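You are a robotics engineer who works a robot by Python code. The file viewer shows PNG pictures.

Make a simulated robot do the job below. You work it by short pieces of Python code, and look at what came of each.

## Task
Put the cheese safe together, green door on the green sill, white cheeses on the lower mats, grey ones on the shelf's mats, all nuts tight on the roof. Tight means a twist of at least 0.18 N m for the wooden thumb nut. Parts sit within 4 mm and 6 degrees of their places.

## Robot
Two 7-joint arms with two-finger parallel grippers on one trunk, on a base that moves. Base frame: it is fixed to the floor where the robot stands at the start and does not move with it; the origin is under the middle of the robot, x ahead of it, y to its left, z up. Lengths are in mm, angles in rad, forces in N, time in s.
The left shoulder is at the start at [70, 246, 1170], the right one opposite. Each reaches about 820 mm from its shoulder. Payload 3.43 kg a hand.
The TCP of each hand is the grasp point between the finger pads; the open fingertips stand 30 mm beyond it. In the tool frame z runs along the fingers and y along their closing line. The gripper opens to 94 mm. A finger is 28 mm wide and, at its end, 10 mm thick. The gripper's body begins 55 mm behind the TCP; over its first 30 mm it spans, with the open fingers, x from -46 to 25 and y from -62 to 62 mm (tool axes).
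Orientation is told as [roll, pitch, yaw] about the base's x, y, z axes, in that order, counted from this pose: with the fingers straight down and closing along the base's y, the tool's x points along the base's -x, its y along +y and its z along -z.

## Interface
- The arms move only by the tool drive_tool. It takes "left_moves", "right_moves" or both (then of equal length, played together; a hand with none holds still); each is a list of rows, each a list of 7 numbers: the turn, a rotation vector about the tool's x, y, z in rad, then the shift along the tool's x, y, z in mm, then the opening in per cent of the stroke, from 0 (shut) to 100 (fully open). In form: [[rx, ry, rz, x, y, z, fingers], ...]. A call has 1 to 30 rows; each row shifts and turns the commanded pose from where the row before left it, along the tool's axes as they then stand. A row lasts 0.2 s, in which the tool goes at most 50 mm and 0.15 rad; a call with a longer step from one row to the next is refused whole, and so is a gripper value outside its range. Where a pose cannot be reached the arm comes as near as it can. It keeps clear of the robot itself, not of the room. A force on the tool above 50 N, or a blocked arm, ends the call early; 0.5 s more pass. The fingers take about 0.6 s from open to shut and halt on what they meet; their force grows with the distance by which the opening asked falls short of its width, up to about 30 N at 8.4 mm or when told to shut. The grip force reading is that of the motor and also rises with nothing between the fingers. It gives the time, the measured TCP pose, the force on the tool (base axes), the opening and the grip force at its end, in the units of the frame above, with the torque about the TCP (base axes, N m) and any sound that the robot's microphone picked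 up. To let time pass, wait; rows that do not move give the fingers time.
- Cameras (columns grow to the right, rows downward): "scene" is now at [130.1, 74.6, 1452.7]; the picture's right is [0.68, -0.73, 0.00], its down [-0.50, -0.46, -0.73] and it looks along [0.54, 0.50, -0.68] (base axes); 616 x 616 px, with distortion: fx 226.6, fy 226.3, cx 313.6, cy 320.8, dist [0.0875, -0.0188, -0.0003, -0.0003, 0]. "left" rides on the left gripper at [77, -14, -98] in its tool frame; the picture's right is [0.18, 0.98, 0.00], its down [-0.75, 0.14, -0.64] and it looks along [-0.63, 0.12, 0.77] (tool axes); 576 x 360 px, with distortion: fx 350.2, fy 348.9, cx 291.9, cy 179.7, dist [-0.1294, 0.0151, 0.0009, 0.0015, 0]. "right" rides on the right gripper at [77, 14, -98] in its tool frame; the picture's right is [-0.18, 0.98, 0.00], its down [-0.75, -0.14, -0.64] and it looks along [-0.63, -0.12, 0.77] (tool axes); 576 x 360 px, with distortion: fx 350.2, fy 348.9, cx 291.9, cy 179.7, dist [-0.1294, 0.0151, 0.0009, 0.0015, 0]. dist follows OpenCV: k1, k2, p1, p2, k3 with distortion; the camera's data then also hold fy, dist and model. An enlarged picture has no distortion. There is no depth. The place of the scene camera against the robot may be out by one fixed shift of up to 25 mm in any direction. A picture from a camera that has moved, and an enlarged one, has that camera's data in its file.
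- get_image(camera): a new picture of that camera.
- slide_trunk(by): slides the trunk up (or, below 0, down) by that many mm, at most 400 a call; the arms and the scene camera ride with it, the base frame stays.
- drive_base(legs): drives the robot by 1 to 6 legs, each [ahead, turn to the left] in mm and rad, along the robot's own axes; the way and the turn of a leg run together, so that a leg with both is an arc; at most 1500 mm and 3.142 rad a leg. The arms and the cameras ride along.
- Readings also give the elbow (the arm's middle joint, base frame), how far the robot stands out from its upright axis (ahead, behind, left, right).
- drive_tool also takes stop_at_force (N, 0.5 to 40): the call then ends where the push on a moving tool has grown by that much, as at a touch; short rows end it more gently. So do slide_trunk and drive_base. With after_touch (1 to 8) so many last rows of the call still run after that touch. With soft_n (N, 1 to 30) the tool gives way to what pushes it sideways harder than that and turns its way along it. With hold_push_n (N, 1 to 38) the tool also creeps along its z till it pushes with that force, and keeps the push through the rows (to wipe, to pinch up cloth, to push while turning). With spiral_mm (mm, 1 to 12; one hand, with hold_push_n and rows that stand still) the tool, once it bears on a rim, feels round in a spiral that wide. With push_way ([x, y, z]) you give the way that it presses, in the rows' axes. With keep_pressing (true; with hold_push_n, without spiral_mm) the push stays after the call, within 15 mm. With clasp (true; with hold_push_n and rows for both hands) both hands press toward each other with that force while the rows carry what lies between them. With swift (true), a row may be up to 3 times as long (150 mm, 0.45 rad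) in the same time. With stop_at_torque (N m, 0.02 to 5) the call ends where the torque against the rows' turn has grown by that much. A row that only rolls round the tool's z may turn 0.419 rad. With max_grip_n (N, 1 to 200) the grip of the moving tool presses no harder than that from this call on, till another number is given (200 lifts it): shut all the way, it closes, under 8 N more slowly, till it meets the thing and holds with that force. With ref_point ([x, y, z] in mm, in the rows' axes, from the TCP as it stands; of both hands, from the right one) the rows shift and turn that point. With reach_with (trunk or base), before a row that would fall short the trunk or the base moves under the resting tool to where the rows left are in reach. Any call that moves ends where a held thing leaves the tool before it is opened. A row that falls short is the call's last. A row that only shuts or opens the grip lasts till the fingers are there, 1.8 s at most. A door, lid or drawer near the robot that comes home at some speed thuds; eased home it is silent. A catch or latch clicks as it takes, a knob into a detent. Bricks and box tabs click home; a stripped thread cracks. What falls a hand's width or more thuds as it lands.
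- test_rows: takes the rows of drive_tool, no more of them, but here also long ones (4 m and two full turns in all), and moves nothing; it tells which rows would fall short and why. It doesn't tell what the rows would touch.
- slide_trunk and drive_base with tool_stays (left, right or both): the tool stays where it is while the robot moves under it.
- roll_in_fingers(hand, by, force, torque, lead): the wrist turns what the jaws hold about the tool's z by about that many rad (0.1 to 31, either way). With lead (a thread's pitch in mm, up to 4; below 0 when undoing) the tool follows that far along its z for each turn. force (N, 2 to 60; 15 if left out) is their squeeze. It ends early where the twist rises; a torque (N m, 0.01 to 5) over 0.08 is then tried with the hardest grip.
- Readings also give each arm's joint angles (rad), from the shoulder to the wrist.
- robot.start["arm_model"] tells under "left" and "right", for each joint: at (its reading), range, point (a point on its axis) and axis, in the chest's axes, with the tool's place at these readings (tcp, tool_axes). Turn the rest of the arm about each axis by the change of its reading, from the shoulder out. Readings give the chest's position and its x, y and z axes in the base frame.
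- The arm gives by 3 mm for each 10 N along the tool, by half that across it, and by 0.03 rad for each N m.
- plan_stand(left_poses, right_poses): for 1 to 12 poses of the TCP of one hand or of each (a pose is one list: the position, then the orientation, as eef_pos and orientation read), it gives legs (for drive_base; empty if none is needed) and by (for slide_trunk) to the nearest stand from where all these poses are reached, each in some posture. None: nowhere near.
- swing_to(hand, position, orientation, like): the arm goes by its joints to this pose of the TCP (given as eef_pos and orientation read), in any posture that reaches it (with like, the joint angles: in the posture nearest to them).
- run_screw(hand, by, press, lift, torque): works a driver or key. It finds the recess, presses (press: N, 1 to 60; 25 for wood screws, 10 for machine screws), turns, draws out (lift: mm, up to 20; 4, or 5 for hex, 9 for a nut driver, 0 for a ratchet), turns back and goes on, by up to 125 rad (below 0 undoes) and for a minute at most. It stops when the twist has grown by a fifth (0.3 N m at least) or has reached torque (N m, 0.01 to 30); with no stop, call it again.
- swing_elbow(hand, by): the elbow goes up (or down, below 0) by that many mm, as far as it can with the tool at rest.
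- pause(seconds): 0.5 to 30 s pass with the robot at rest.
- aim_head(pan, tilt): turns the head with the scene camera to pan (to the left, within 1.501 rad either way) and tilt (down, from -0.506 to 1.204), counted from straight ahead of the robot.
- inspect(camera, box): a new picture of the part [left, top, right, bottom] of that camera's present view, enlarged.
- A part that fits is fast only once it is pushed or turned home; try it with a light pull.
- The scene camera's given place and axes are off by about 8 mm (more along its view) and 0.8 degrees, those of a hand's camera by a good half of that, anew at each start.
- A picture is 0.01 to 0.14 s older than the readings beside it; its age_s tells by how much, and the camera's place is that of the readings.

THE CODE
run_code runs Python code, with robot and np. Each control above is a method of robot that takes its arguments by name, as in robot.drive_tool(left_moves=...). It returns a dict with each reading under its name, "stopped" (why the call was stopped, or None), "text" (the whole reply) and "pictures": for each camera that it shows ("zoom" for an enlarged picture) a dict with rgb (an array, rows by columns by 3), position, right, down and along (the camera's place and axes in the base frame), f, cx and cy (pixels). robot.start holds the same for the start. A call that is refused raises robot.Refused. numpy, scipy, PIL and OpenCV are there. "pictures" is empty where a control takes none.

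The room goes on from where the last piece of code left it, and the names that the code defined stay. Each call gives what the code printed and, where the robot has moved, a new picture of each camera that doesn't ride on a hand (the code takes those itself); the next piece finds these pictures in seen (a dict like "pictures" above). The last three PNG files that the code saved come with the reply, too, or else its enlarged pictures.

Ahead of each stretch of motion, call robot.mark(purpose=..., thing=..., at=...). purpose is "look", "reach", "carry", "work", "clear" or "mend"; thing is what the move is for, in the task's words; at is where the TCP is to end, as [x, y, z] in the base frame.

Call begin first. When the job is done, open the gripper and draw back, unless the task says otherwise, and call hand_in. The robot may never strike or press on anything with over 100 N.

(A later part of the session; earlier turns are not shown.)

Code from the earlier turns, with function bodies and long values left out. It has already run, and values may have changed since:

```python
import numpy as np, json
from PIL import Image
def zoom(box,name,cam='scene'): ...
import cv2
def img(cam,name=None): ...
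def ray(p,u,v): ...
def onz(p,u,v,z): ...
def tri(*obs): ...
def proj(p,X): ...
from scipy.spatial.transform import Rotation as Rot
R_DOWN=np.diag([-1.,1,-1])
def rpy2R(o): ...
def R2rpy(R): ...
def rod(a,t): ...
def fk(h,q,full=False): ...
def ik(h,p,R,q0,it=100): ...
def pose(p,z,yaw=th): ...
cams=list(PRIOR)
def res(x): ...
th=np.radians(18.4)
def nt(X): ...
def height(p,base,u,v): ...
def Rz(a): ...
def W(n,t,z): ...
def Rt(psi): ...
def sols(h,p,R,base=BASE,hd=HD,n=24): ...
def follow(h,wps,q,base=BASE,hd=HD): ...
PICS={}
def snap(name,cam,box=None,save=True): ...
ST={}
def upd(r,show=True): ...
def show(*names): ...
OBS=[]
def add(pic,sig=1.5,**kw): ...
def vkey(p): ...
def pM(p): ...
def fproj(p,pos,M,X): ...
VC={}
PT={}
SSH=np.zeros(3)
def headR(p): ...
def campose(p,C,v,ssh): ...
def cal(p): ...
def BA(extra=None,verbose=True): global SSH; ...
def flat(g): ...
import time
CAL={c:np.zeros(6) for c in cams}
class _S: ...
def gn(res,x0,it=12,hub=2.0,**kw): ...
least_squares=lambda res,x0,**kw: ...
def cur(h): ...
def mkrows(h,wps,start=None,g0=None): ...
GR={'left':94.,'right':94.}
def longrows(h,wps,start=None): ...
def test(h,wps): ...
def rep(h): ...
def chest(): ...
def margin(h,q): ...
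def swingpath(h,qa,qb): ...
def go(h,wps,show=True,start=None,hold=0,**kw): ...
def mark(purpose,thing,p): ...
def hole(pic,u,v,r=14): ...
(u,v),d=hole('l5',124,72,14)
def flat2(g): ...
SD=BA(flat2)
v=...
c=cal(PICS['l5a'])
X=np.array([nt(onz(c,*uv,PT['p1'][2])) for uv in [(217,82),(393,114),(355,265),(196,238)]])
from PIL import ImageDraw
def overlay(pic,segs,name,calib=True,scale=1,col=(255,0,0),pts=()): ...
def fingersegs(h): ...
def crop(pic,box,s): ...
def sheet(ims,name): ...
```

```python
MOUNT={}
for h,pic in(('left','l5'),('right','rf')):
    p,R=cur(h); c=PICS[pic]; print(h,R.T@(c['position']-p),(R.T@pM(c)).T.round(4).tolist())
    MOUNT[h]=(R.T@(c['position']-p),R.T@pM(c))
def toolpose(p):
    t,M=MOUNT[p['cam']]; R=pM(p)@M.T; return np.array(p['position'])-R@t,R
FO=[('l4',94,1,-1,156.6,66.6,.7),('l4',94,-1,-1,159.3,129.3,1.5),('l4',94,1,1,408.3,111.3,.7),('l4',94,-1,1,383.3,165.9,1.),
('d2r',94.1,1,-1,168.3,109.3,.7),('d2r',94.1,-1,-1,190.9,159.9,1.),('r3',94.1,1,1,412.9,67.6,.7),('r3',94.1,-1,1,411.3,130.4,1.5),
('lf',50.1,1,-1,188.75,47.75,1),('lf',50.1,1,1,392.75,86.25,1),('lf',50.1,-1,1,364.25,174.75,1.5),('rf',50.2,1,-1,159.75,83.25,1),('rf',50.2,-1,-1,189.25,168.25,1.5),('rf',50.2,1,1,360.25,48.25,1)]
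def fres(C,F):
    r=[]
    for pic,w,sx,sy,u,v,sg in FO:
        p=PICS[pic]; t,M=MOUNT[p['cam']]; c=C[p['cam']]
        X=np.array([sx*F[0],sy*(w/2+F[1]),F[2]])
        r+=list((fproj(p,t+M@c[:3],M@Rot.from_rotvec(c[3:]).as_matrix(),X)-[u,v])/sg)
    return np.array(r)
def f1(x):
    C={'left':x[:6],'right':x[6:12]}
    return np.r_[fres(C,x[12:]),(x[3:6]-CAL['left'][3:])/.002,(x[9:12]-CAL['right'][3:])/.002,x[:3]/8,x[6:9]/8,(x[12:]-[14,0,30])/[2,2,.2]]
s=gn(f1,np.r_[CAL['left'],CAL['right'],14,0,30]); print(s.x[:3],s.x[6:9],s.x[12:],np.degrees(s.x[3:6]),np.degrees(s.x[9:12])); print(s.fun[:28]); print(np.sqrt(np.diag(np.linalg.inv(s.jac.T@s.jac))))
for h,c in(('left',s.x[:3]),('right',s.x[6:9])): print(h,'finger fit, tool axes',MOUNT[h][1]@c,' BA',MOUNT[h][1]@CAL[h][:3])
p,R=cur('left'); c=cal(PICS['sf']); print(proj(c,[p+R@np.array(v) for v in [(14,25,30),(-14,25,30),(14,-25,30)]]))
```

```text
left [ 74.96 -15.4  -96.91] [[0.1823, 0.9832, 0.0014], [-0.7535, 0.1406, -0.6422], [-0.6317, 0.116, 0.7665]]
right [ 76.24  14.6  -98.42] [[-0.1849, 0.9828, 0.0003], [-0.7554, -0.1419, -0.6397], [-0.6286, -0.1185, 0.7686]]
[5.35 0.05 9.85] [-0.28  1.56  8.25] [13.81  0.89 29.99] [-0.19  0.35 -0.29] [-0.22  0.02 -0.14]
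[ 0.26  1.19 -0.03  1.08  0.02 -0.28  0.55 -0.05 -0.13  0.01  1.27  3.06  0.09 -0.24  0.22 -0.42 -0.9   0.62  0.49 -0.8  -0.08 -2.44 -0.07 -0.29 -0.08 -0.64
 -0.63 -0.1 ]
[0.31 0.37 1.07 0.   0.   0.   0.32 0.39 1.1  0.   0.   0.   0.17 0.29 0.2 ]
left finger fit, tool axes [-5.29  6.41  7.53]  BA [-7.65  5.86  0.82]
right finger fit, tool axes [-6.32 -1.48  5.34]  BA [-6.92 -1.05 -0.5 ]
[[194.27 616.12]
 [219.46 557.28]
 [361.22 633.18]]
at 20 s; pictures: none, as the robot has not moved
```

```python
for h,sy in(('left',-1),('right',1)):
    M=np.array([[-0.1833*sy,0.983,0],[-0.7541,-0.1406*sy,-0.6416],[-0.6308,-0.1175*sy,0.7671]]).T
    U,_,Vt=np.linalg.svd(M); MOUNT[h]=(np.array([77.,14*sy,-98]),U@Vt)
# scene sightings of fingertips: (scene pic, hand-camera pic giving the tool pose, opening, sx, sy, u, v, sigma)
FS=[('sf','l5',50.1,1,1,191,592,3),('sf','l5',50.1,-1,1,216,534,4),('g1','r3',94.1,1,1,143,543,2.5)]
FP=np.array([14,0.5,30.])
def BA(extra=None,verbose=True):
    global SSH,FP
    from collections import Counter
    cnt=Counter(); [cnt.update([(o[0])]) for o in {(o[0],vkey(PICS[o[1]])) for o in OBS}]
    ob=[o for o in OBS if cnt[o[0]]>=2]
    names=sorted({o[0] for o in ob}); ni={n:i for i,n in enumerate(names)}
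    views=sorted({vkey(PICS[o[1]]) for o in ob}|{vkey(PICS[f[0]]) for f in FS}|{vkey(PICS[f[1]]) for f in FS}); vi={v:i for i,v in enumerate(views)}
    bypic={}
    for o in ob: bypic.setdefault(o[1],[]).append(o)
    arr={k:(np.array([ni[o[0]] for o in v]),np.array([o[2:4] for o in v],float),np.array([o[4] for o in v])[:,None],vi[vkey(PICS[k])]) for k,v in bypic.items()}
    nv=len(views); o1=24; o2=24+6*nv
    vs=np.array([[.5]*3 if v[0]!='scene' else ([.5]*3 if v[1]>190 else [1.5]*3) for v in views])
    def res(x):
        X=x[o2:].reshape(-1,3); r=[]; C={c:x[6*i:6*i+6] for i,c in enumerate(cams)}; V=x[o1:o2].reshape(-1,6); F=x[21:24]; memo={}
        def cp(p,j):
            if j not in memo: memo[j]=campose(p,C[p['cam']],V[j],x[18:21])
            return memo[j]
        for k,(idx,uv,sg,j) in arr.items():
            p=PICS[k]; r.append(((fproj(p,*cp(p,j),X[idx])-uv)/sg).ravel())
        for c in cams: r+= [C[c][:3]/(np.array([6,6,12]) if c=='scene' else np.array([4,4,9])),C[c][3:]/(.009 if c=='scene' else .005)]
        r.append(x[18:21]/12); r+=[(V[:,:3]/vs).ravel(),(V[:,3:]/.001).ravel()]
        r.append(fres(C,F)); r.append((F-[14,0,30])/[1,1,.2])
        for sp,hp,w,sx,sy,u,v,sg in FS:
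            tp,R=toolpose(PICS[hp]); Xf=tp+V[vi[vkey(PICS[hp])]][:3]+R@np.array([sx*F[0],sy*(w/2+F[1]),F[2]])
            r.append((fproj(PICS[sp],*cp(PICS[sp],vi[vkey(PICS[sp])]),Xf)-[u,v])/sg)
        if extra: r.append(np.array(extra(lambda n:X[ni[n]])))
        return np.concatenate(r)
    X0=[PT[n] if n in PT else tri(*[(cal(PICS[o[1]]),o[2],o[3]) for o in ob if o[0]==n])[0] for n in names]
    x0=np.r_[np.concatenate([CAL[c] for c in cams]),SSH,FP,np.concatenate([VC.get(v,np.zeros(6)) for v in views]),np.concatenate(X0)]
    s=gn(res,x0,it=7); x=s.x
    for i,c in enumerate(cams): CAL[c]=x[6*i:6*i+6]
    SSH=x[18:21]; FP=x[21:24]
    for v,j in vi.items(): VC[v]=x[o1+6*j:o1+6*j+6]
    for n,i in ni.items(): PT[n]=x[o2+3*i:o2+3*i+3]
    sd=np.sqrt(np.diag(np.linalg.inv(s.jac.T@s.jac)))
    if verbose:
        for i,c in enumerate(cams): print(c,CAL[c][:3],np.degrees(CAL[c][3:]),'sd',sd[6*i:6*i+3],np.degrees(sd[6*i+3:6*i+6]))
        print('shift',SSH,'finger',FP,'fres',fres(CAL,FP).round(1))
        for sp,hp,w,sx,sy,u,v,sg in FS:
            tp,R=toolpose(PICS[hp]); print(sp,proj(cal(PICS[sp]),tp+R@np.array([sx*FP[0],sy*(w/2+FP[1]),FP[2]]))[0]-[u,v])
        bad=[]; al=[]
        for o in ob:
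            e=proj(cal(PICS[o[1]]),PT[o[0]])[0]-o[2:4]; al.append(e)
            if np.linalg.norm(e)>2.5: bad.append((o[0],o[1],e.round(1).tolist()))
        print('rms',np.sqrt(np.mean(np.square(al))),'bad',bad)
    return {n:sd[o2+3*i:o2+3*i+3] for n,i in ni.items()}
t0=time.time(); SD=BA(flat2); print(time.time()-t0)
for n in sorted(PT):
    if n[0] in 'ptnm' or n in('bBL','matFL'): print(n,nt(PT[n]),SD[n])
for v in VC: print(v[0],np.array(v[1:]),VC[v][:3],VC[v][3:]*1000)
print(nt(toolpose(PICS['l5'])[0]),nt(toolpose(PICS['l5a'])[0]),nt(cur('left')[0]))
```

```text
scene [0.45 0.96 1.47] [ 0.24 -0.35  0.13] sd [3.34 4.24 5.24] [0.07 0.06 0.05]
left [ 3.34  0.9  12.26] [-0.15  0.34 -0.2 ] sd [0.21 0.32 0.83] [0.09 0.07 0.06]
right [0.39 2.04 9.8 ] [-0.05 -0.04 -0.13] sd [0.2  0.3  0.81] [0.08 0.06 0.05]
shift [-9.52 -9.53 -4.43] finger [13.73  0.65 30.  ] fres [ 0.5  1.3  0.1  1.1 -0.6 -0.7  0.3 -0.4 -0.9  0.1  0.8  3.4  1.2 -0.1  0.7 -0.2 -0.3  0.7 -0.3 -1.2 -0.5 -2.7 -0.1 -0.3 -0.1 -0.3 -0.4  0.1]
sf [ 4.32 -0.33]
sf [4.3 0.1]
g1 [-3.21  1.25]
rms 0.8153903745876635 bad [('n4', 'd2sz1', [0.8, -3.0]), ('bBR', 'Zb', [-0.8, -2.5]), ('dFR', 'Za', [3.6, 1.8]), ('kFR', 'Za', [2.0, 2.5]), ('kFR', 'sC', [3.2, 0.3]), ('dFR', 'l4c', [0.4, 4.0])]
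5.03595232963562
bBL [794.87 465.67 931.55] [0.88 0.68 0.96]
m1 [689.82 396.22 932.64] [1.16 1.18 1.57]
m2 [689.63 330.39 932.65] [1.19 1.05 1.57]
m3 [689.62 263.81 932.64] [1.26 0.74 1.56]
matFL [541.4  828.96 909.12] [0.74 0.85 1.31]
matFR [ 543.3  -169.14  909.22] [0.92 0.64 1.47]
n1 [ 585.9  -141.95  934.47] [0.86 0.61 1.88]
n2 [825.57 250.53 933.84] [0.77 0.55 1.12]
n3 [879.72 499.06 933.8 ] [0.7  0.61 1.09]
n4 [778.17 802.47 933.76] [1.   0.95 1.11]
p1 [ 890.35  435.61 1054.11] [0.56 0.4  0.9 ]
p2 [ 890.37  365.56 1054.23] [0.58 0.39 0.89]
p3 [ 890.6   295.76 1054.16] [0.77 0.53 0.91]
p4 [ 890.77  225.82 1054.14] [0.58 0.39 0.89]
tBL [ 775.78  445.48 1095.28] [0.55 0.39 0.91]
tBR [ 776.14  215.56 1095.37] [0.54 0.38 0.9 ]
tFL [ 605.74  445.3  1095.3 ] [0.54 0.43 0.91]
tFR [ 606.05  215.35 1095.39] [0.58 0.4  0.92]
left [   1.1  599.  1264.9] [-0.12  0.04 -0.2 ] [0.04 0.47 0.01]
left [  32.3  891.6 1344. ] [0.35 0.19 0.24] [ 0.07 -0.84  0.44]
right [ 122.3  413.5 1362.3] [-0.11  0.06 -0.11] [ 0.1   0.33 -0.05]
right [ 246.1  712.2 1363.9] [ 0.53 -0.27 -0.48] [-0.12 -0.24 -1.09]
right [ 426.4   48.5 1282.8] [ 0.24  0.01 -0.1 ] [-0.22 -0.17  0.14]
right [ 540.9  417.4 1362. ] [-0.17 -0.31  0.05] [0.03 0.36 0.76]
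scene [ 107.5  447.8 1532.6] [-6.7  -0.51 -0.6 ] [0.07 0.9  1.06]
scene [ 130.1   74.6 1452.7] [ 1.19 -2.13  0.04] [-0.6   0.1  -0.87]
scene [ 259.3  353.2 1513.5] [ 0.02 -0.07  0.02] [-0.36 -0.22 -0.05]
left [ 541.9  629.5 1347.2] [ 0.5  -0.03  0.19] [ 0.   -0.33 -1.43]
right [ 504.3  161.9 1229.6] [-0.04  0.03 -0.17] [-0.16  0.06 -0.04]
left [ 641.2  655.  1201.2] [-1.14  0.64  0.59] [0.91 0.68 0.78]
scene [ 259.4  352.6 1512.7] [0.03 0.01 0.04] [ 0.07 -0.11 -0.02]
[ 891.66  432.85 1102.76] [ 891.66  432.85 1102.76] [ 889.51  434.44 1103.8 ]
at 20 s; pictures: none, as the robot has not moved
```

```python
r=robot.get_image(camera='left'); print(r['text']); print(r.keys())
p=dict(r['pictures']['left']); p['cam']='left'; print(nt(toolpose(p)[0]),p['age_s'])
r=robot.test_rows(left_moves=[[0,0,0,0,0,0,50]]); print(r['text'],r.keys())
print(np.degrees(Rot.from_matrix(Rz(-th)@toolpose(p)[1]@R_DOWN.T).as_euler('xyz')))
for k in ('l4','r4','l3','r3','d2r','d1r'): print(k,toolpose(PICS[k])[0])
```

```text
taken
dict_keys(['stopped', 'text', 'taken', 'pictures'])
[ 891.66  432.85 1102.76] 0.041
every row is in reach dict_keys(['stopped', 'text', 'every row is in reach', 'pictures'])
[-0.24  0.28  0.11]
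l4 [ 610.77  667.3  1249.44]
r4 [ 581.73  172.81 1131.54]
l3 [ 106.04  917.68 1245.96]
r3 [ 619.06  415.7  1263.93]
d2r [ 289.12  777.78 1266.03]
d1r [ 164.94  479.06 1264.25]
at 20 s; pictures: scene
```

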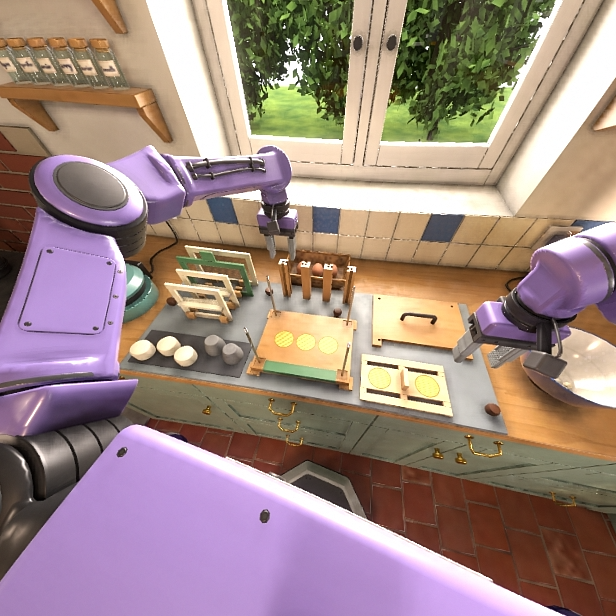

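```python
def est(h):
    p,R=cur(h); c=dict(robot.get_image(camera=h)['pictures'][h]); c['cam']=h; p2,R2=toolpose(c)
    return (p+p2)/2, Rot.from_matrix(np.array([R,R2])).mean().as_matrix()
def rpy(R): return np.degrees(Rot.from_matrix(Rz(-th)@R@R_DOWN.T).as_euler('xyz'))
def grip(h,w,show=True,**kw):
    r=robot.drive_tool(**{h+'_moves':[[0,0,0,0,0,0,w/94*100]]},**kw); upd(r,False); GR[h]=w
    if show: rep(h)
    return r
def intool(pic,u,v,zt):
    """point seen at (u,v), lying at tool z = zt, in tool axes"""
    p=PICS[pic]; t,M=MOUNT[p['cam']]; c=CAL[p['cam']]; q=dict(p); q['position']=t+M@c[:3]; q['right'],q['down'],q['along']=(M@Rot.from_rotvec(c[3:]).as_matrix()).T
    return onz(q,u,v,zt) if zt is not None else q
e=est('left'); s0=(W(890.7,433.8,1103.3),e[1])
p1=nt(PT['p1'])
r=go('left',[(W(p1[0],p1[1],1085),Rt(0),46,20),(W(p1[0],p1[1],1042),Rt(0),44,22)],start=s0)
snap('l6a','left',[200,110,360,210])
(u,v),d=hole('l6a',288,179,70) if False else ((0,0),0)
grip('left',0)
snap('l7','left'); snap('l7a','left',[200,110,360,210])
print(nt(est('left')[0]),rpy(est('left')[1]))
```

```text
left t 21.8 ntz [ 889.5   436.02 1040.5 ] rpy deg [-0.06 -0.11  0.05] w 44.5 gf 0.1 F [ 0.51 -0.7   0.2 ] Tq [ 0.02 -0.01 -0.01] q [ 1.96  0.51  0.73  1.07 -0.51 -1.45  0.88] stop: None
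   ["left joints allow a turn about the tool's z of: [4.189, -2.618]"]
left t 22.7 ntz [ 888.75  435.96 1040.9 ] rpy deg [0.   0.   0.05] w 29.6 gf 30.0 F [ 0.1  -0.35  0.3 ] Tq [0.02 0.03 0.  ] q [ 1.96  0.5   0.73  1.07 -0.51 -1.45  0.88] stop: None
[ 889.72  435.89 1040.32] [ 0.   -0.01  0.1 ]
at 23 s; pictures: scene, l6a.png, l7.png, l7a.png
```

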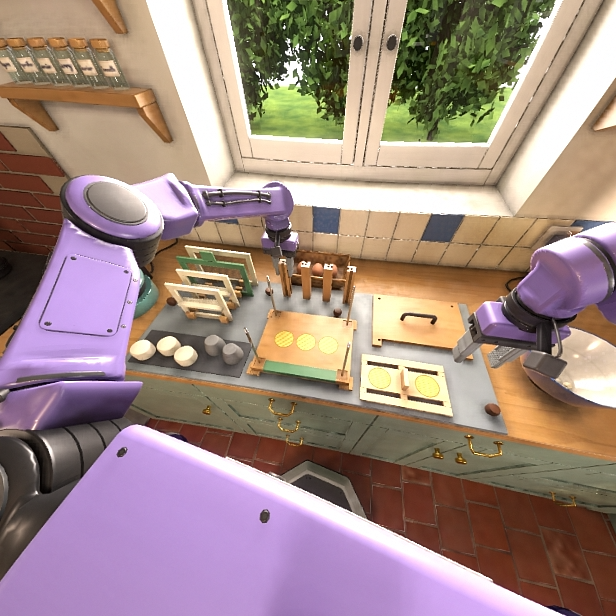

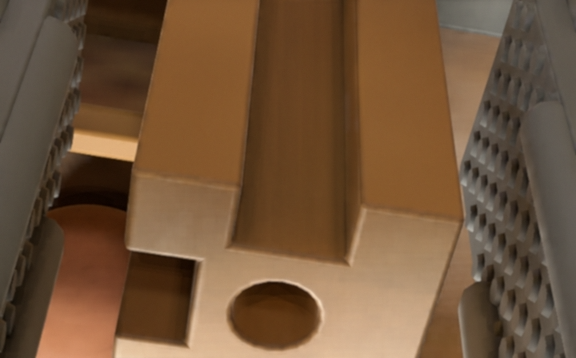

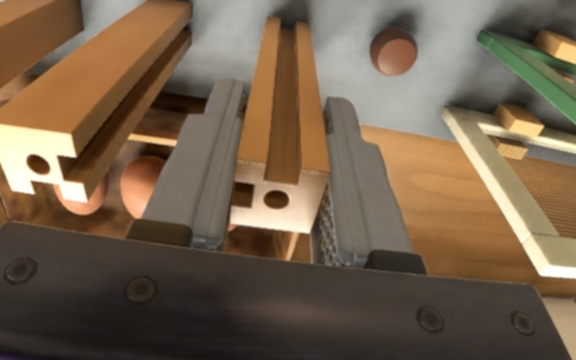

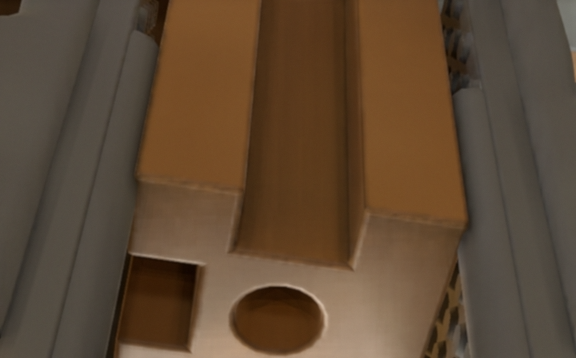

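```python
snap('l7b','left',[240,0,336,60]); snap('l7c','left',[208,145,352,240])
print(intool('l7a',279,320,-13.7))
for uv in [(137,178),(466,226)]: print(intool('l7a',*uv,-13.7))
```

```text
[ -1.41   0.2  -13.7 ]
[ 11.21 -12.85 -13.7 ]
[ 11.37  13.01 -13.7 ]
at 23 s; pictures: l7b.png, l7c.png
```

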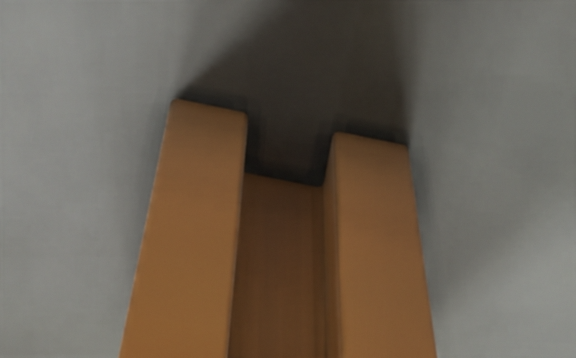

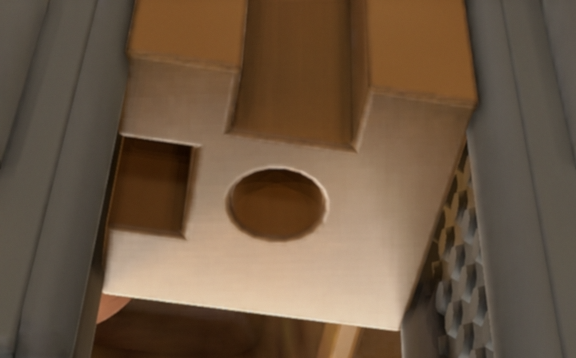

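```python
a=intool('l7b',173,99,131.3); b=intool('l7b',408,146,131.3); print(a,b,(a+b)/2)
tip=nt(PT['tBL'])
mark('carry','back left post',W(tip[0],tip[1],1058))
r=go('left',[(W(888,436,1075),Rt(0),0,20),(W(830,442,1240),Rt(0),0,45),(W(tip[0]+10,tip[1],1252),Rt(0),0,25)],start=est('left'))
snap('l8','left',save=False); snap('l8b','left',[240,0,336,60]); snap('s8','scene',[235,210,305,290])
print(nt(est('left')[0]),rpy(est('left')[1]))
```

```text
[ 11.78 -12.67 131.3 ] [ 11.91  13.18 131.3 ] [ 11.85   0.26 131.3 ]
left t 24.9 ntz [ 784.79  446.61 1255.  ] rpy deg [-0.06  0.    0.05] w 29.6 gf 30.0 F [ 0.28 -0.41 -0.7 ] Tq [0.01 0.06 0.  ] q [ 2.55  0.69  0.71  1.48 -0.27 -1.88  1.22] stop: None
   ["left joints allow a turn about the tool's z of: [5.061, -2.618]"]
[ 786.11  446.37 1254.38] [-0.08 -0.03  0.07]
at 25 s; pictures: scene, l8b.png, s8.png
```

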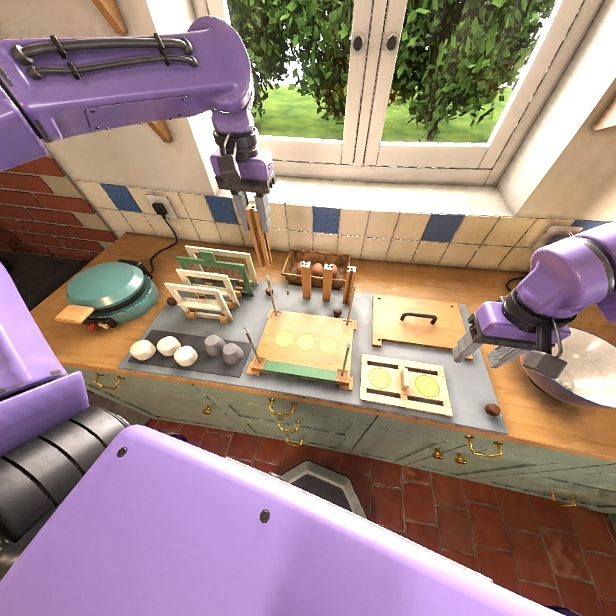

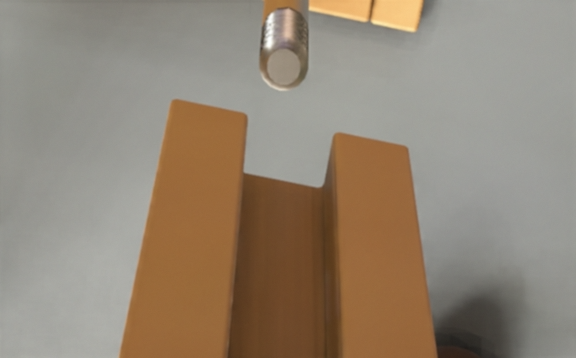

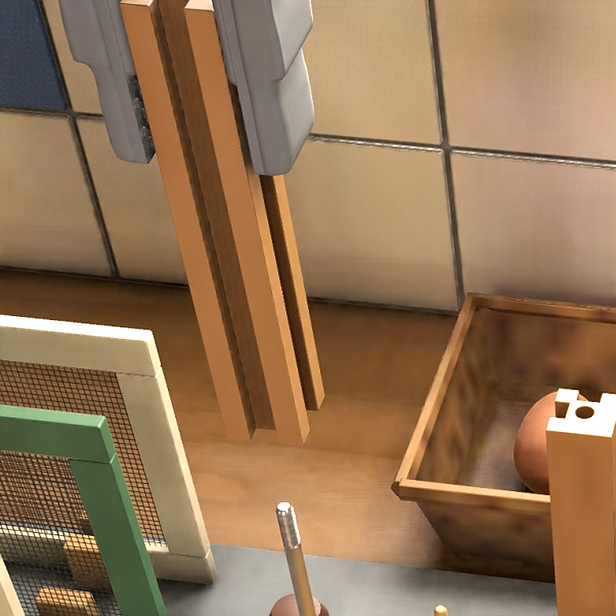

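```python
snap('s8p','scene',[268,270,308,310])
e=est('left'); zt=e[0][2]-PT['tBL'][2]
tipT=intool('l8b',283,67,zt); foot=np.array([11.85-13,0.26,131.3]); print(tipT, nt(e[0]+e[1]@tipT), nt(PT['tBL']))
d=e[1]@(tipT-foot); print(nt(d))
p_al=e[0]+np.array([d[0],d[1],0])
r=go('left',[(p_al+[0,0,d[2]+8],Rt(0),0,12)],start=e)
snap('s9','scene',[250,250,290,290])
print(nt(est('left')[0]),nt(p_al),rpy(est('left')[1]))
snap('l9b','left',[240,0,336,60])
```

```text
[ 10.55  -0.69 159.11] [ 775.66  445.45 1095.27] [ 775.78  445.48 1095.28]
[-11.69  -1.   -27.81]
left t 25.9 ntz [ 772.18  445.44 1233.2 ] rpy deg [-0.06 -0.11  0.05] w 29.6 gf 30.0 F [ 0.13 -0.25 -0.9 ] Tq [ 0.03  0.09 -0.03] q [ 2.57  0.73  0.69  1.57 -0.33 -1.81  1.23] stop: None
   ["left joints allow a turn about the tool's z of: [5.061, -2.793]"]
[ 773.38  445.06 1232.73] [ 774.43  445.37 1254.38] [-0.08 -0.09  0.11]
at 26 s; pictures: scene, s8p.png, s9.png, l9b.png
```

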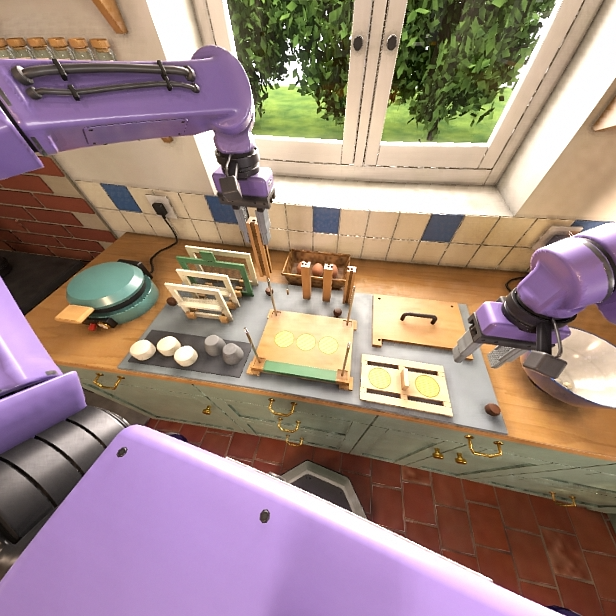

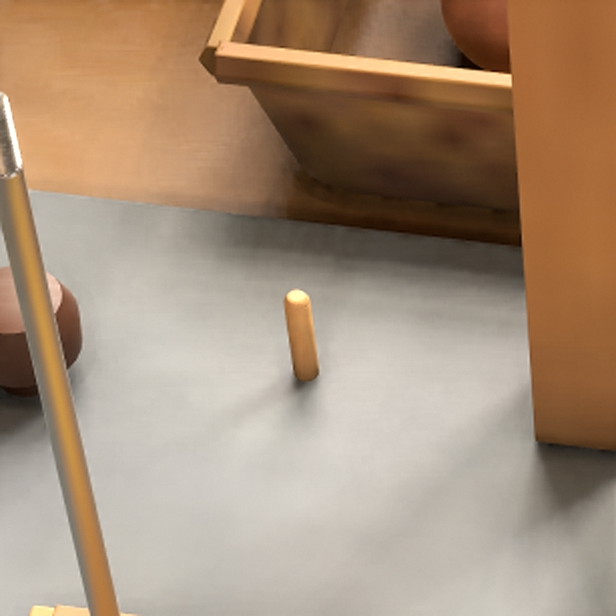

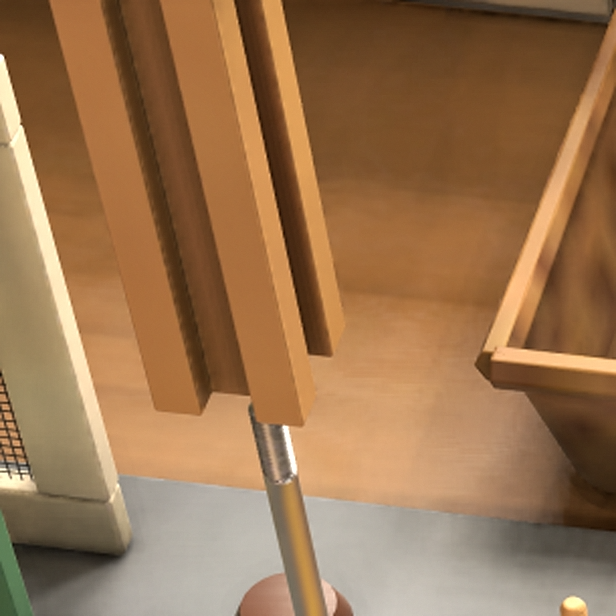

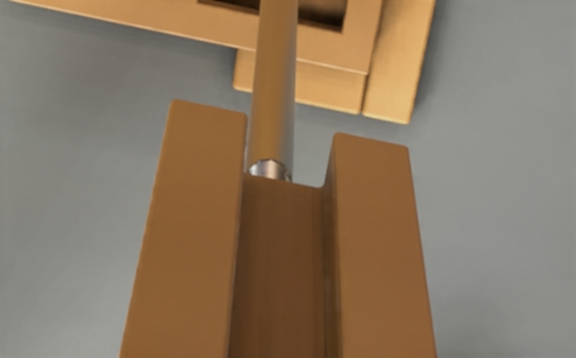

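```python
def locate(pic,obs,e):
    """tool position from landmarks of known place, at the tool's read orientation and height"""
    out=[]
    for nm,u,v in obs:
        X=PT[nm] if isinstance(nm,str) else nm
        q=intool(pic,u,v,None); o,d=ray(q,u,v); o=e[1]@o; d=e[1]@d
        s=(X[2]-e[0][2]-o[2])/d[2]; out.append(X-(o+s*d))
    return np.array(out)
e=est('left')
L=locate('l9b',[('cBLbl',341,31),('cBLbr',198,4),('bBL',366,73)],e); print([nt(x) for x in L])
print('rod',intool('l9b',270,160,137.4+14),intool('l9b',279,2,137.4+95))
c=cal(PICS['s8p']); X=onz(c,307,376,909.3); print('peg',nt(X),height(c,X,297,292))
c=cal(PICS['s9']); print([nt(onz(c,*uv,e[0][2]-131.3)) for uv in [(157,411),(302,427),(346,325)]])
```

```text
[array([ 773.6 ,  446.  , 1232.73]), array([ 773.75,  445.34, 1232.73]), array([ 773.35,  446.35, 1232.73])]
rod [  2.03  -0.63 151.4 ] [  2.06  -0.43 232.4 ]
peg [889.6  435.62 909.3 ] 936.8531818436635
[array([ 764.31,  460.11, 1101.43]), array([ 764.51,  434.8 , 1101.43]), array([ 790.51,  434.57, 1101.43])]
at 26 s; pictures: none, as the robot has not moved
```

```python
mark('work','back left post',W(774.6,445.3,1058))
p0=e[0]+W(0.8,-0.5,0)
r=go('left',[(p0+[0,0,-2],Rt(0),0,5),(p0+[0,0,-24],Rt(0),0,5)],start=e,stop_at_force=6)
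print(nt(est('left')[0]))
```

```text
left t 27.6 ntz [ 772.05  446.64 1212.2 ] rpy deg [ 0.11 -0.29 -0.35] w 29.6 gf 29.6 F [ 0.79 -1.42  0.6 ] Tq [-0.08 -0.17  0.  ] q [ 2.53  0.77  0.7   1.62 -0.4  -1.77  1.23] stop: None
   ["left joints allow a turn about the tool's z of: [5.061, -2.793]"]
[ 772.56  446.43 1211.12]
at 28 s; pictures: scene
```

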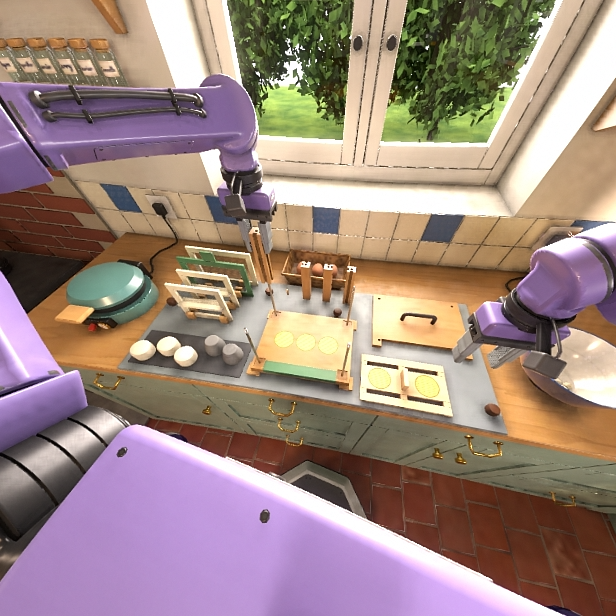

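```python
e=est('left')
r=go('left',[(W(774.3,445.4,1190),Rt(0),0,12),(W(774.6,445.3,1072),Rt(0),0,20)],start=e)
e=est('left'); print(nt(e[0]))
r=go('left',[(W(774.6,445.3,1050),Rt(0),0,4)],start=e,stop_at_force=8)
print(nt(est('left')[0]))
snap('s10','scene',[250,255,320,325]); snap('l10','left')
```

```text
left t 29.7 ntz [ 773.19  444.68 1071.5 ] rpy deg [ 0.06  0.34 -0.01] w 29.6 gf 29.9 F [ 0.25  0.44 -1.  ] Tq [0.01 0.02 0.01] q [ 2.29  0.81  0.66  1.72 -0.71 -1.42  1.17] stop: None
   ["left joints allow a turn about the tool's z of: [4.538, -2.967]"]
[ 774.16  444.35 1070.58]
left t 31.6 ntz [ 775.37  444.58 1058.3 ] rpy deg [ 0.06  0.34 -0.01] w 29.6 gf 29.7 F [-0.95  0.32  0.6 ] Tq [-0.05  0.05  0.  ] q [ 2.27  0.8   0.65  1.72 -0.73 -1.38  1.15] stop: stopped in row 6 (left hand): the force on the tool changed by as much as was asked; the commanded pose now lies on the row's line, as far along as the tool got
   ["left joints allow a turn about the tool's z of: [4.363, -2.967]", "stopped in row 6 (left hand): the force on the tool changed by as much as was asked; the commanded pose now lies on the row's line, as far along as the tool got"]
[ 775.04  444.73 1057.42]
at 32 s; pictures: scene, s10.png, l10.png
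```

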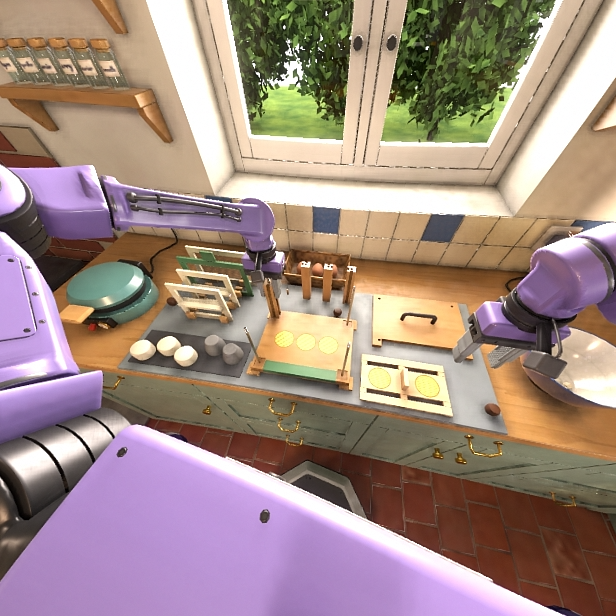

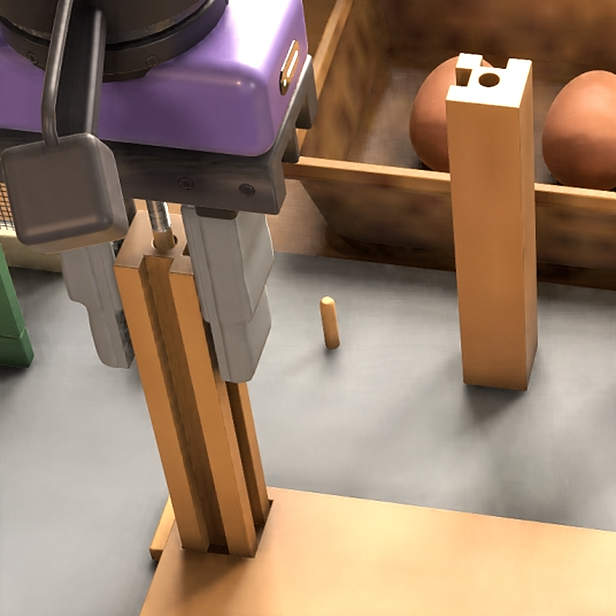

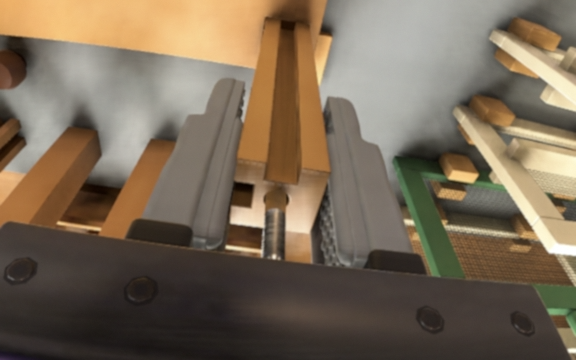

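```python
def holeT(pic,zt,r=45):
    """bore of a post between the fingers, in tool axes"""
    q=intool(pic,0,0,None); u,v=proj(q,[0,0,zt])[0]
    g=cv2.GaussianBlur(PICS[pic]['rgb'].astype(np.float32),(0,0),1.5); return u,v
def leave_post(e,w=46):
    p=e[0]; return [(p,e[1],w,10,2),(p+[0,0,1140-p[2]],Rt(0),w,30)]
def reach_post(k,first):
    P_=nt(PT[k]); e=est('left')
    mark('clear',first,e[0]+[0,0,82])
    rows=mkrows('left',leave_post(e),e)
    return P_,e
P2=nt(PT['p2']); e=est('left')
mark('reach','front right post',W(P2[0],P2[1],1042))
r=go('left',leave_post(e)+[(W(P2[0]-25,P2[1]+15,1135),Rt(0),46,40),(W(P2[0],P2[1],1100),Rt(0),46,25),(W(P2[0],P2[1],1042),Rt(0),46,20)],start=e)
snap('l11','left',[208,135,352,240]); e=est('left'); print(nt(e[0]),rpy(e[1]))
```

```text
left t 35.1 ntz [ 889.93  365.06 1040.5 ] rpy deg [ 0.23 -0.17 -0.41] w 45.5 gf 0.1 F [ 0.   -0.95 -0.6 ] Tq [ 0.03  0.01 -0.01] q [ 1.92  0.35  0.76  0.99 -0.47 -1.46  0.96] stop: None
   ["left joints allow a turn about the tool's z of: [4.189, -2.443]"]
[ 890.23  365.41 1040.05] [ 0.22 -0.21 -0.37]
at 35 s; pictures: scene, l11.png
```

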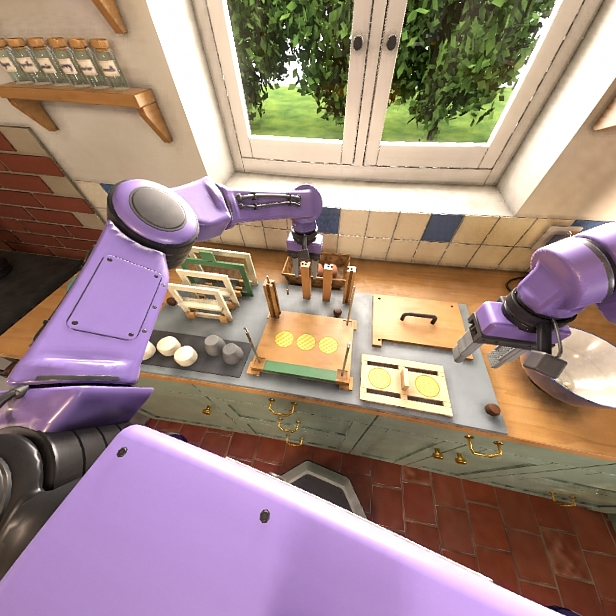

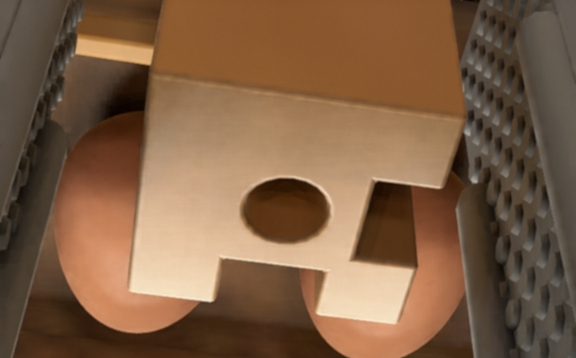

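```python
print(intool('l11',286,209,-14.1))
def Rrpy(a): return Rz(th)@Rot.from_euler('xyz',np.radians(a)).as_matrix()@R_DOWN
CMD={'left':[W(890.3,365.5,1041),Rrpy([.11,-.1,-.18])],'right':list(est('right'))}; KN={'left':2,'right':1}
def integ(p,R,rows):
    p=p.copy(); R=R.copy()
    for w in rows: p=p+R@np.array(w[3:6]); R=R@Rot.from_rotvec(w[:3]).as_matrix()
    return p,R
def after(h,r,rows,free=True):
    p,R=integ(*CMD[h],rows); e=est(h); E[h]=e
    if r['stopped']:
        # commanded pose lies on the rows' way where the tool got to
        best=None; pp,RR=CMD[h]
        for w in rows:
            for s in np.linspace(0,1,21):
                q=pp+RR@np.array(w[3:6])*s; Q=RR@Rot.from_rotvec(np.array(w[:3])*s).as_matrix()
                d=np.linalg.norm(q-e[0])+100*Rot.from_matrix(Q.T@e[1]).magnitude()
                if best is None or d<best[0]: best=(d,q,Q)
            pp,RR=integ(pp,RR,[w])
        p,R=best[1:]
    elif free:
        KN[h]+=1; k=max(1/KN[h],.2)
        p=p+k*(e[0]-p); R=R@Rot.from_rotvec(k*Rot.from_matrix(R.T@e[1]).as_rotvec()).as_matrix()
    CMD[h]=[p,R]
E={}
def mv(h,wps,free=True,hold=0,**kw):
    rows=mkrows(h,wps,CMD[h])
    if hold: rows+= [[0,0,0,0,0,0,rows[-1][6]]]*hold
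    assert len(rows)<=30,len(rows)
    r=robot.drive_tool(**{h+'_moves':rows},**kw); upd(r,False); GR[h]=rows[-1][6]*.94
    after(h,r,rows,free); e=E[h]
    print(h,'t',ST['t'],'est',nt(e[0]),rpy(e[1]),'cmd',nt(CMD[h][0]),rpy(CMD[h][1]),'w',ST[h+'_grip_width'],'gf',ST[h+'_grip_force'],'F',nt(np.array(ST[h+'_ft_force'])),'Tq',nt(np.array(ST[h+'_ft_torque'])),'q',np.array(ST[h+'_joint angles']))
    ex=[l for l in r['text'].split('\n') if not any(l.startswith(k) for k in ('t:','left_','right_','trunk travel','robot x','stands out','chest ','head pan','left joints allow','right joints allow'))]
    if ex: print('  ',ex)
    return r
grip('left',0)
tip=nt(PT['tFR'])
mark('carry','front right post',W(tip[0],tip[1],1058))
r=mv('left',[(W(P2[0],P2[1],1083),Rt(0),0,20),(W(700,266,1235),Rt(0),0,45),(W(tip[0]+10,tip[1],1250),Rt(0),0,30)])
snap('l12b','left',[240,0,336,60]); snap('l12c','left',[208,135,352,240])
```

```text
[  0.25   0.55 -14.1 ]
left t 35.6 ntz [ 890.27  365.15 1041.  ] rpy deg [ 0.23 -0.17 -0.41] w 29.6 gf 29.9 F [0.32 0.   0.8 ] Tq [ 0.01 -0.01  0.02] q [ 1.92  0.35  0.76  0.99 -0.47 -1.46  0.96] stop: None
left t 38.8 est [ 613.7   215.84 1248.7 ] [-0.37 -0.23  0.09] cmd [ 615.26  215.51 1249.57] [-0.12 -0.08  0.03] w 29.6 gf 30.1 F [-0.6   0.41 -0.3 ] Tq [ 0.01  0.01 -0.01] q [ 2.67  0.32  0.97  1.82 -0.11 -1.58  1.67]
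at 39 s; pictures: scene, l12b.png, l12c.png
```

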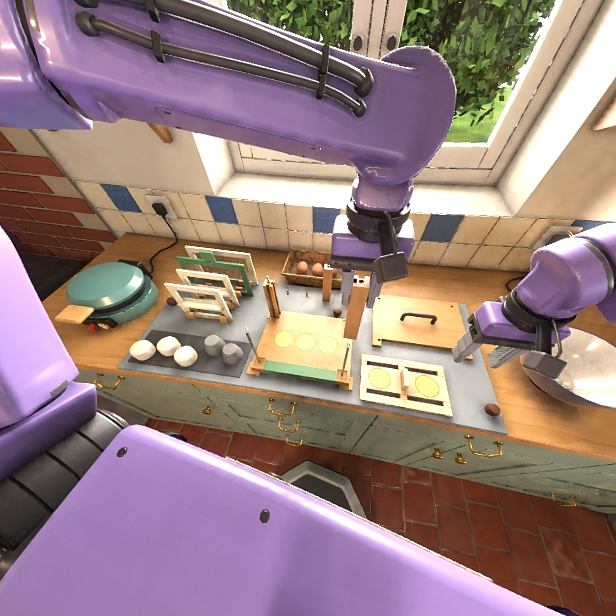

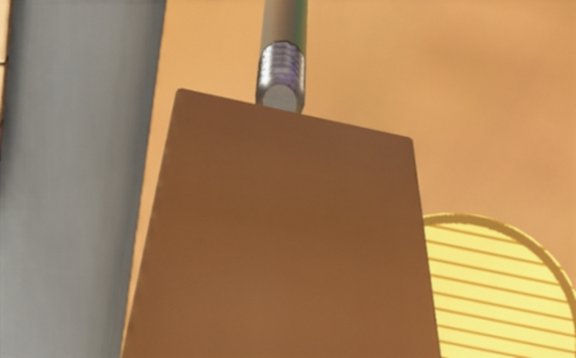

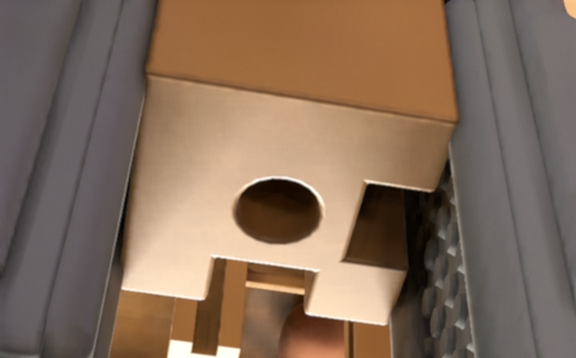

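```python
def align_post(pic,c1,c2,tipuv,rod,zf):
    e=E['left']; a=intool(pic,*c1,zf); b=intool(pic,*c2,zf); foot=(a+b)/2-[13,0,0]
    tipT=intool(pic,*tipuv,e[0][2]-PT[rod][2]); tw=e[0]+e[1]@tipT
    print('foot',foot,'width',np.linalg.norm(a-b),'tip seen',nt(tw),'fit',nt(PT[rod]))
    tw=(tw+PT[rod])/2
    return tw-Rt(0)@foot, foot
pa,foot=align_post('l12b',(176,89),(413,138),(280,104),'tFR',131.0); print(nt(pa),intool('l12c',279,210,-14))
mark('work','front right post',[pa[0],pa[1],1058])
r=mv('left',[(pa+[0,0,7],Rt(0),0,5),(pa+[0,0,-14],Rt(0),0,5)],free=False,stop_at_force=6)
```

```text
foot [ -0.1   0.5 131. ] width 25.998577237235402 tip seen [ 606.42  214.35 1095.37] fit [ 606.05  215.35 1095.39]
[ 606.13  214.34 1226.38] [ -0.07  -0.02 -14.  ]
left t 41.1 est [ 606.59  213.89 1212.89] [-0.06 -0.13  0.19] cmd [ 606.13  214.34 1212.38] [-0.  0.  0.] w 29.6 gf 30.3 F [-0.28  0.09 -0.5 ] Tq [0.02 0.06 0.01] q [ 2.63  0.31  0.96  1.89 -0.2  -1.47  1.67]
at 41 s; pictures: scene
```

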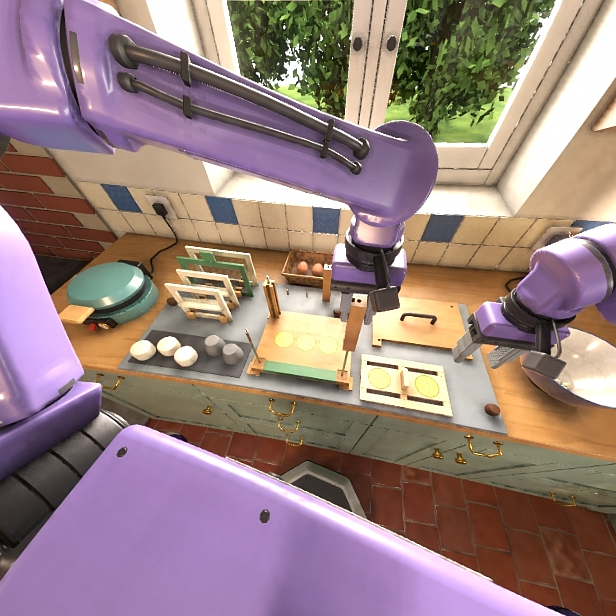

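```python
def seat_post(pa,foot):
    zs=926.5+foot[2]
    mv('left',[([pa[0],pa[1],zs+9],Rt(0),0,20)],free=False)
    r=mv('left',[([pa[0],pa[1],zs-6],Rt(0),0,3)],free=False,stop_at_force=8)
    dz=E['left'][0][2]-zs; print('seat dz',dz)
    return bool(r['stopped']) and abs(dz)<2
def to_post(k,name,w=46,via=None):
    P_=nt(PT[k]); p=CMD['left'][0].copy()
    mark('reach',name,W(P_[0],P_[1],1042))
    d=W(P_[0],P_[1],1135)-np.array([p[0],p[1],1135]); d/=np.linalg.norm(d)
    mv('left',[(p,Rt(0),w,10,2),([p[0],p[1],1140],Rt(0),w,30),(W(P_[0],P_[1],1135)-25*d,Rt(0),w,45),(W(P_[0],P_[1],1100),Rt(0),w,25),(W(P_[0],P_[1],1042),Rt(0),w,20)])
    return P_
if seat_post(pa,foot):
    snap('s13','scene',[310,320,380,390])
    P3=to_post('p3','front left post')
    snap('l14','left',[208,135,352,240])
```

```text
left t 43.2 est [ 606.79  214.31 1066.16] [-0.11 -0.38  0.1 ] cmd [ 606.13  214.34 1066.5 ] [0. 0. 0.] w 29.6 gf 29.8 F [-4.24 -1.33  2.2 ] Tq [ 0.04 -0.04  0.01] q [ 2.42  0.2   0.82  2.01 -0.57 -1.04  1.66]
left t 44.6 est [ 607.17  214.68 1059.49] [-0.19 -0.3   0.15] cmd [ 606.13  214.34 1059.45] [0. 0. 0.] w 29.6 gf 29.3 F [-2.4  -0.25 -0.6 ] Tq [-0.03 -0.09 -0.02] q [ 2.41  0.18  0.81  2.02 -0.58 -1.02  1.66]
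   ["stopped in row 5 (left hand): the force on the tool changed by as much as was asked; the commanded pose now lies on the row's line, as far along as the tool got"]
seat dz 1.994373976742736
left t 48.8 est [ 892.26  296.29 1043.7 ] [-0.03 -0.01  0.07] cmd [ 891.02  295.89 1042.42] [-0.01 -0.    0.02] w 45.3 gf 0.0 F [-0.73  0.35 -0.2 ] Tq [-0.01 -0.01  0.01] q [ 1.87  0.15  0.75  0.81 -0.35 -1.52  1.02]
at 49 s; pictures: scene, s13.png, l14.png
```

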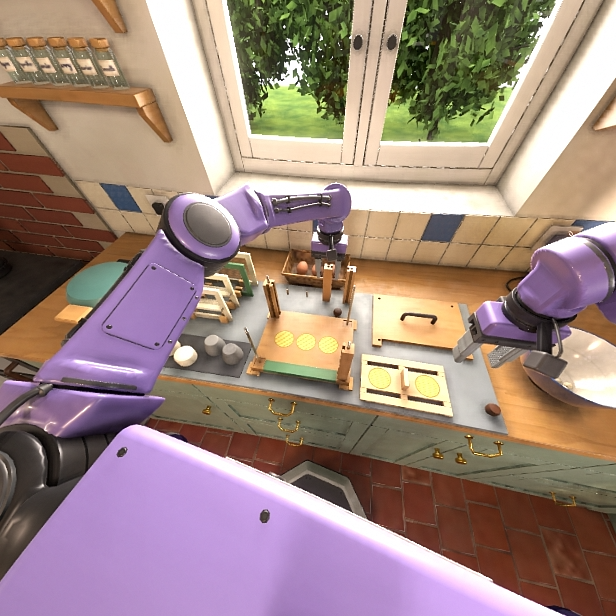

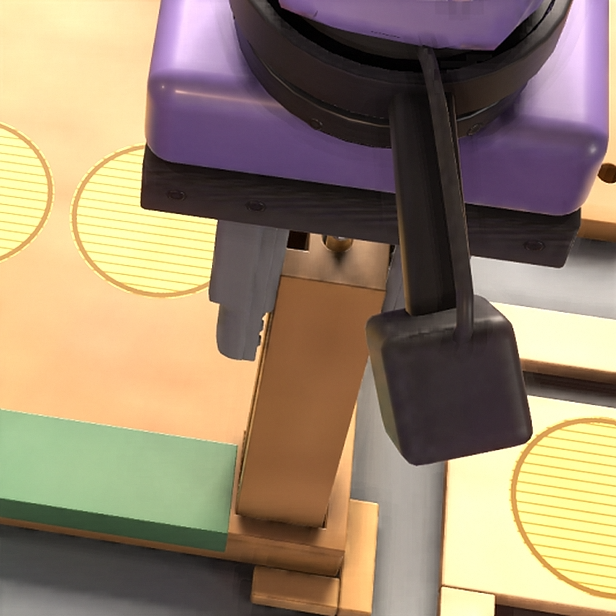

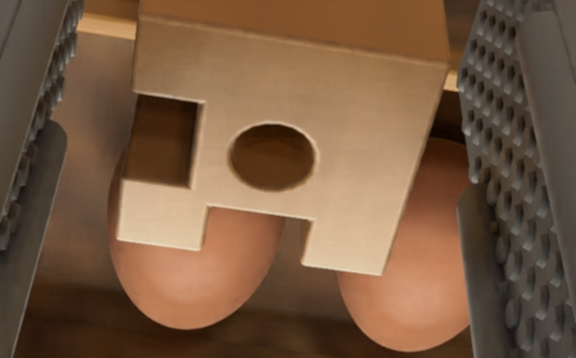

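```python
zt=E['left'][0][2]-1054.15
print(zt,intool('l14',272,157,zt),[intool('l14',*uv,zt) for uv in [(138,15),(449,62),(383,275),(116,239)]])
snap('s14a','scene',[325,330,375,385]); snap('s14b','scene',[250,268,300,323])
```

```text
-10.45273380702838 [  2.8   -1.22 -10.45] [array([ 15.42, -14.05, -10.45]), array([ 15.63,  11.43, -10.45]), array([ -9.84,  11.58, -10.45]), array([ -9.82, -13.9 , -10.45])]
at 49 s; pictures: s14a.png, s14b.png
```

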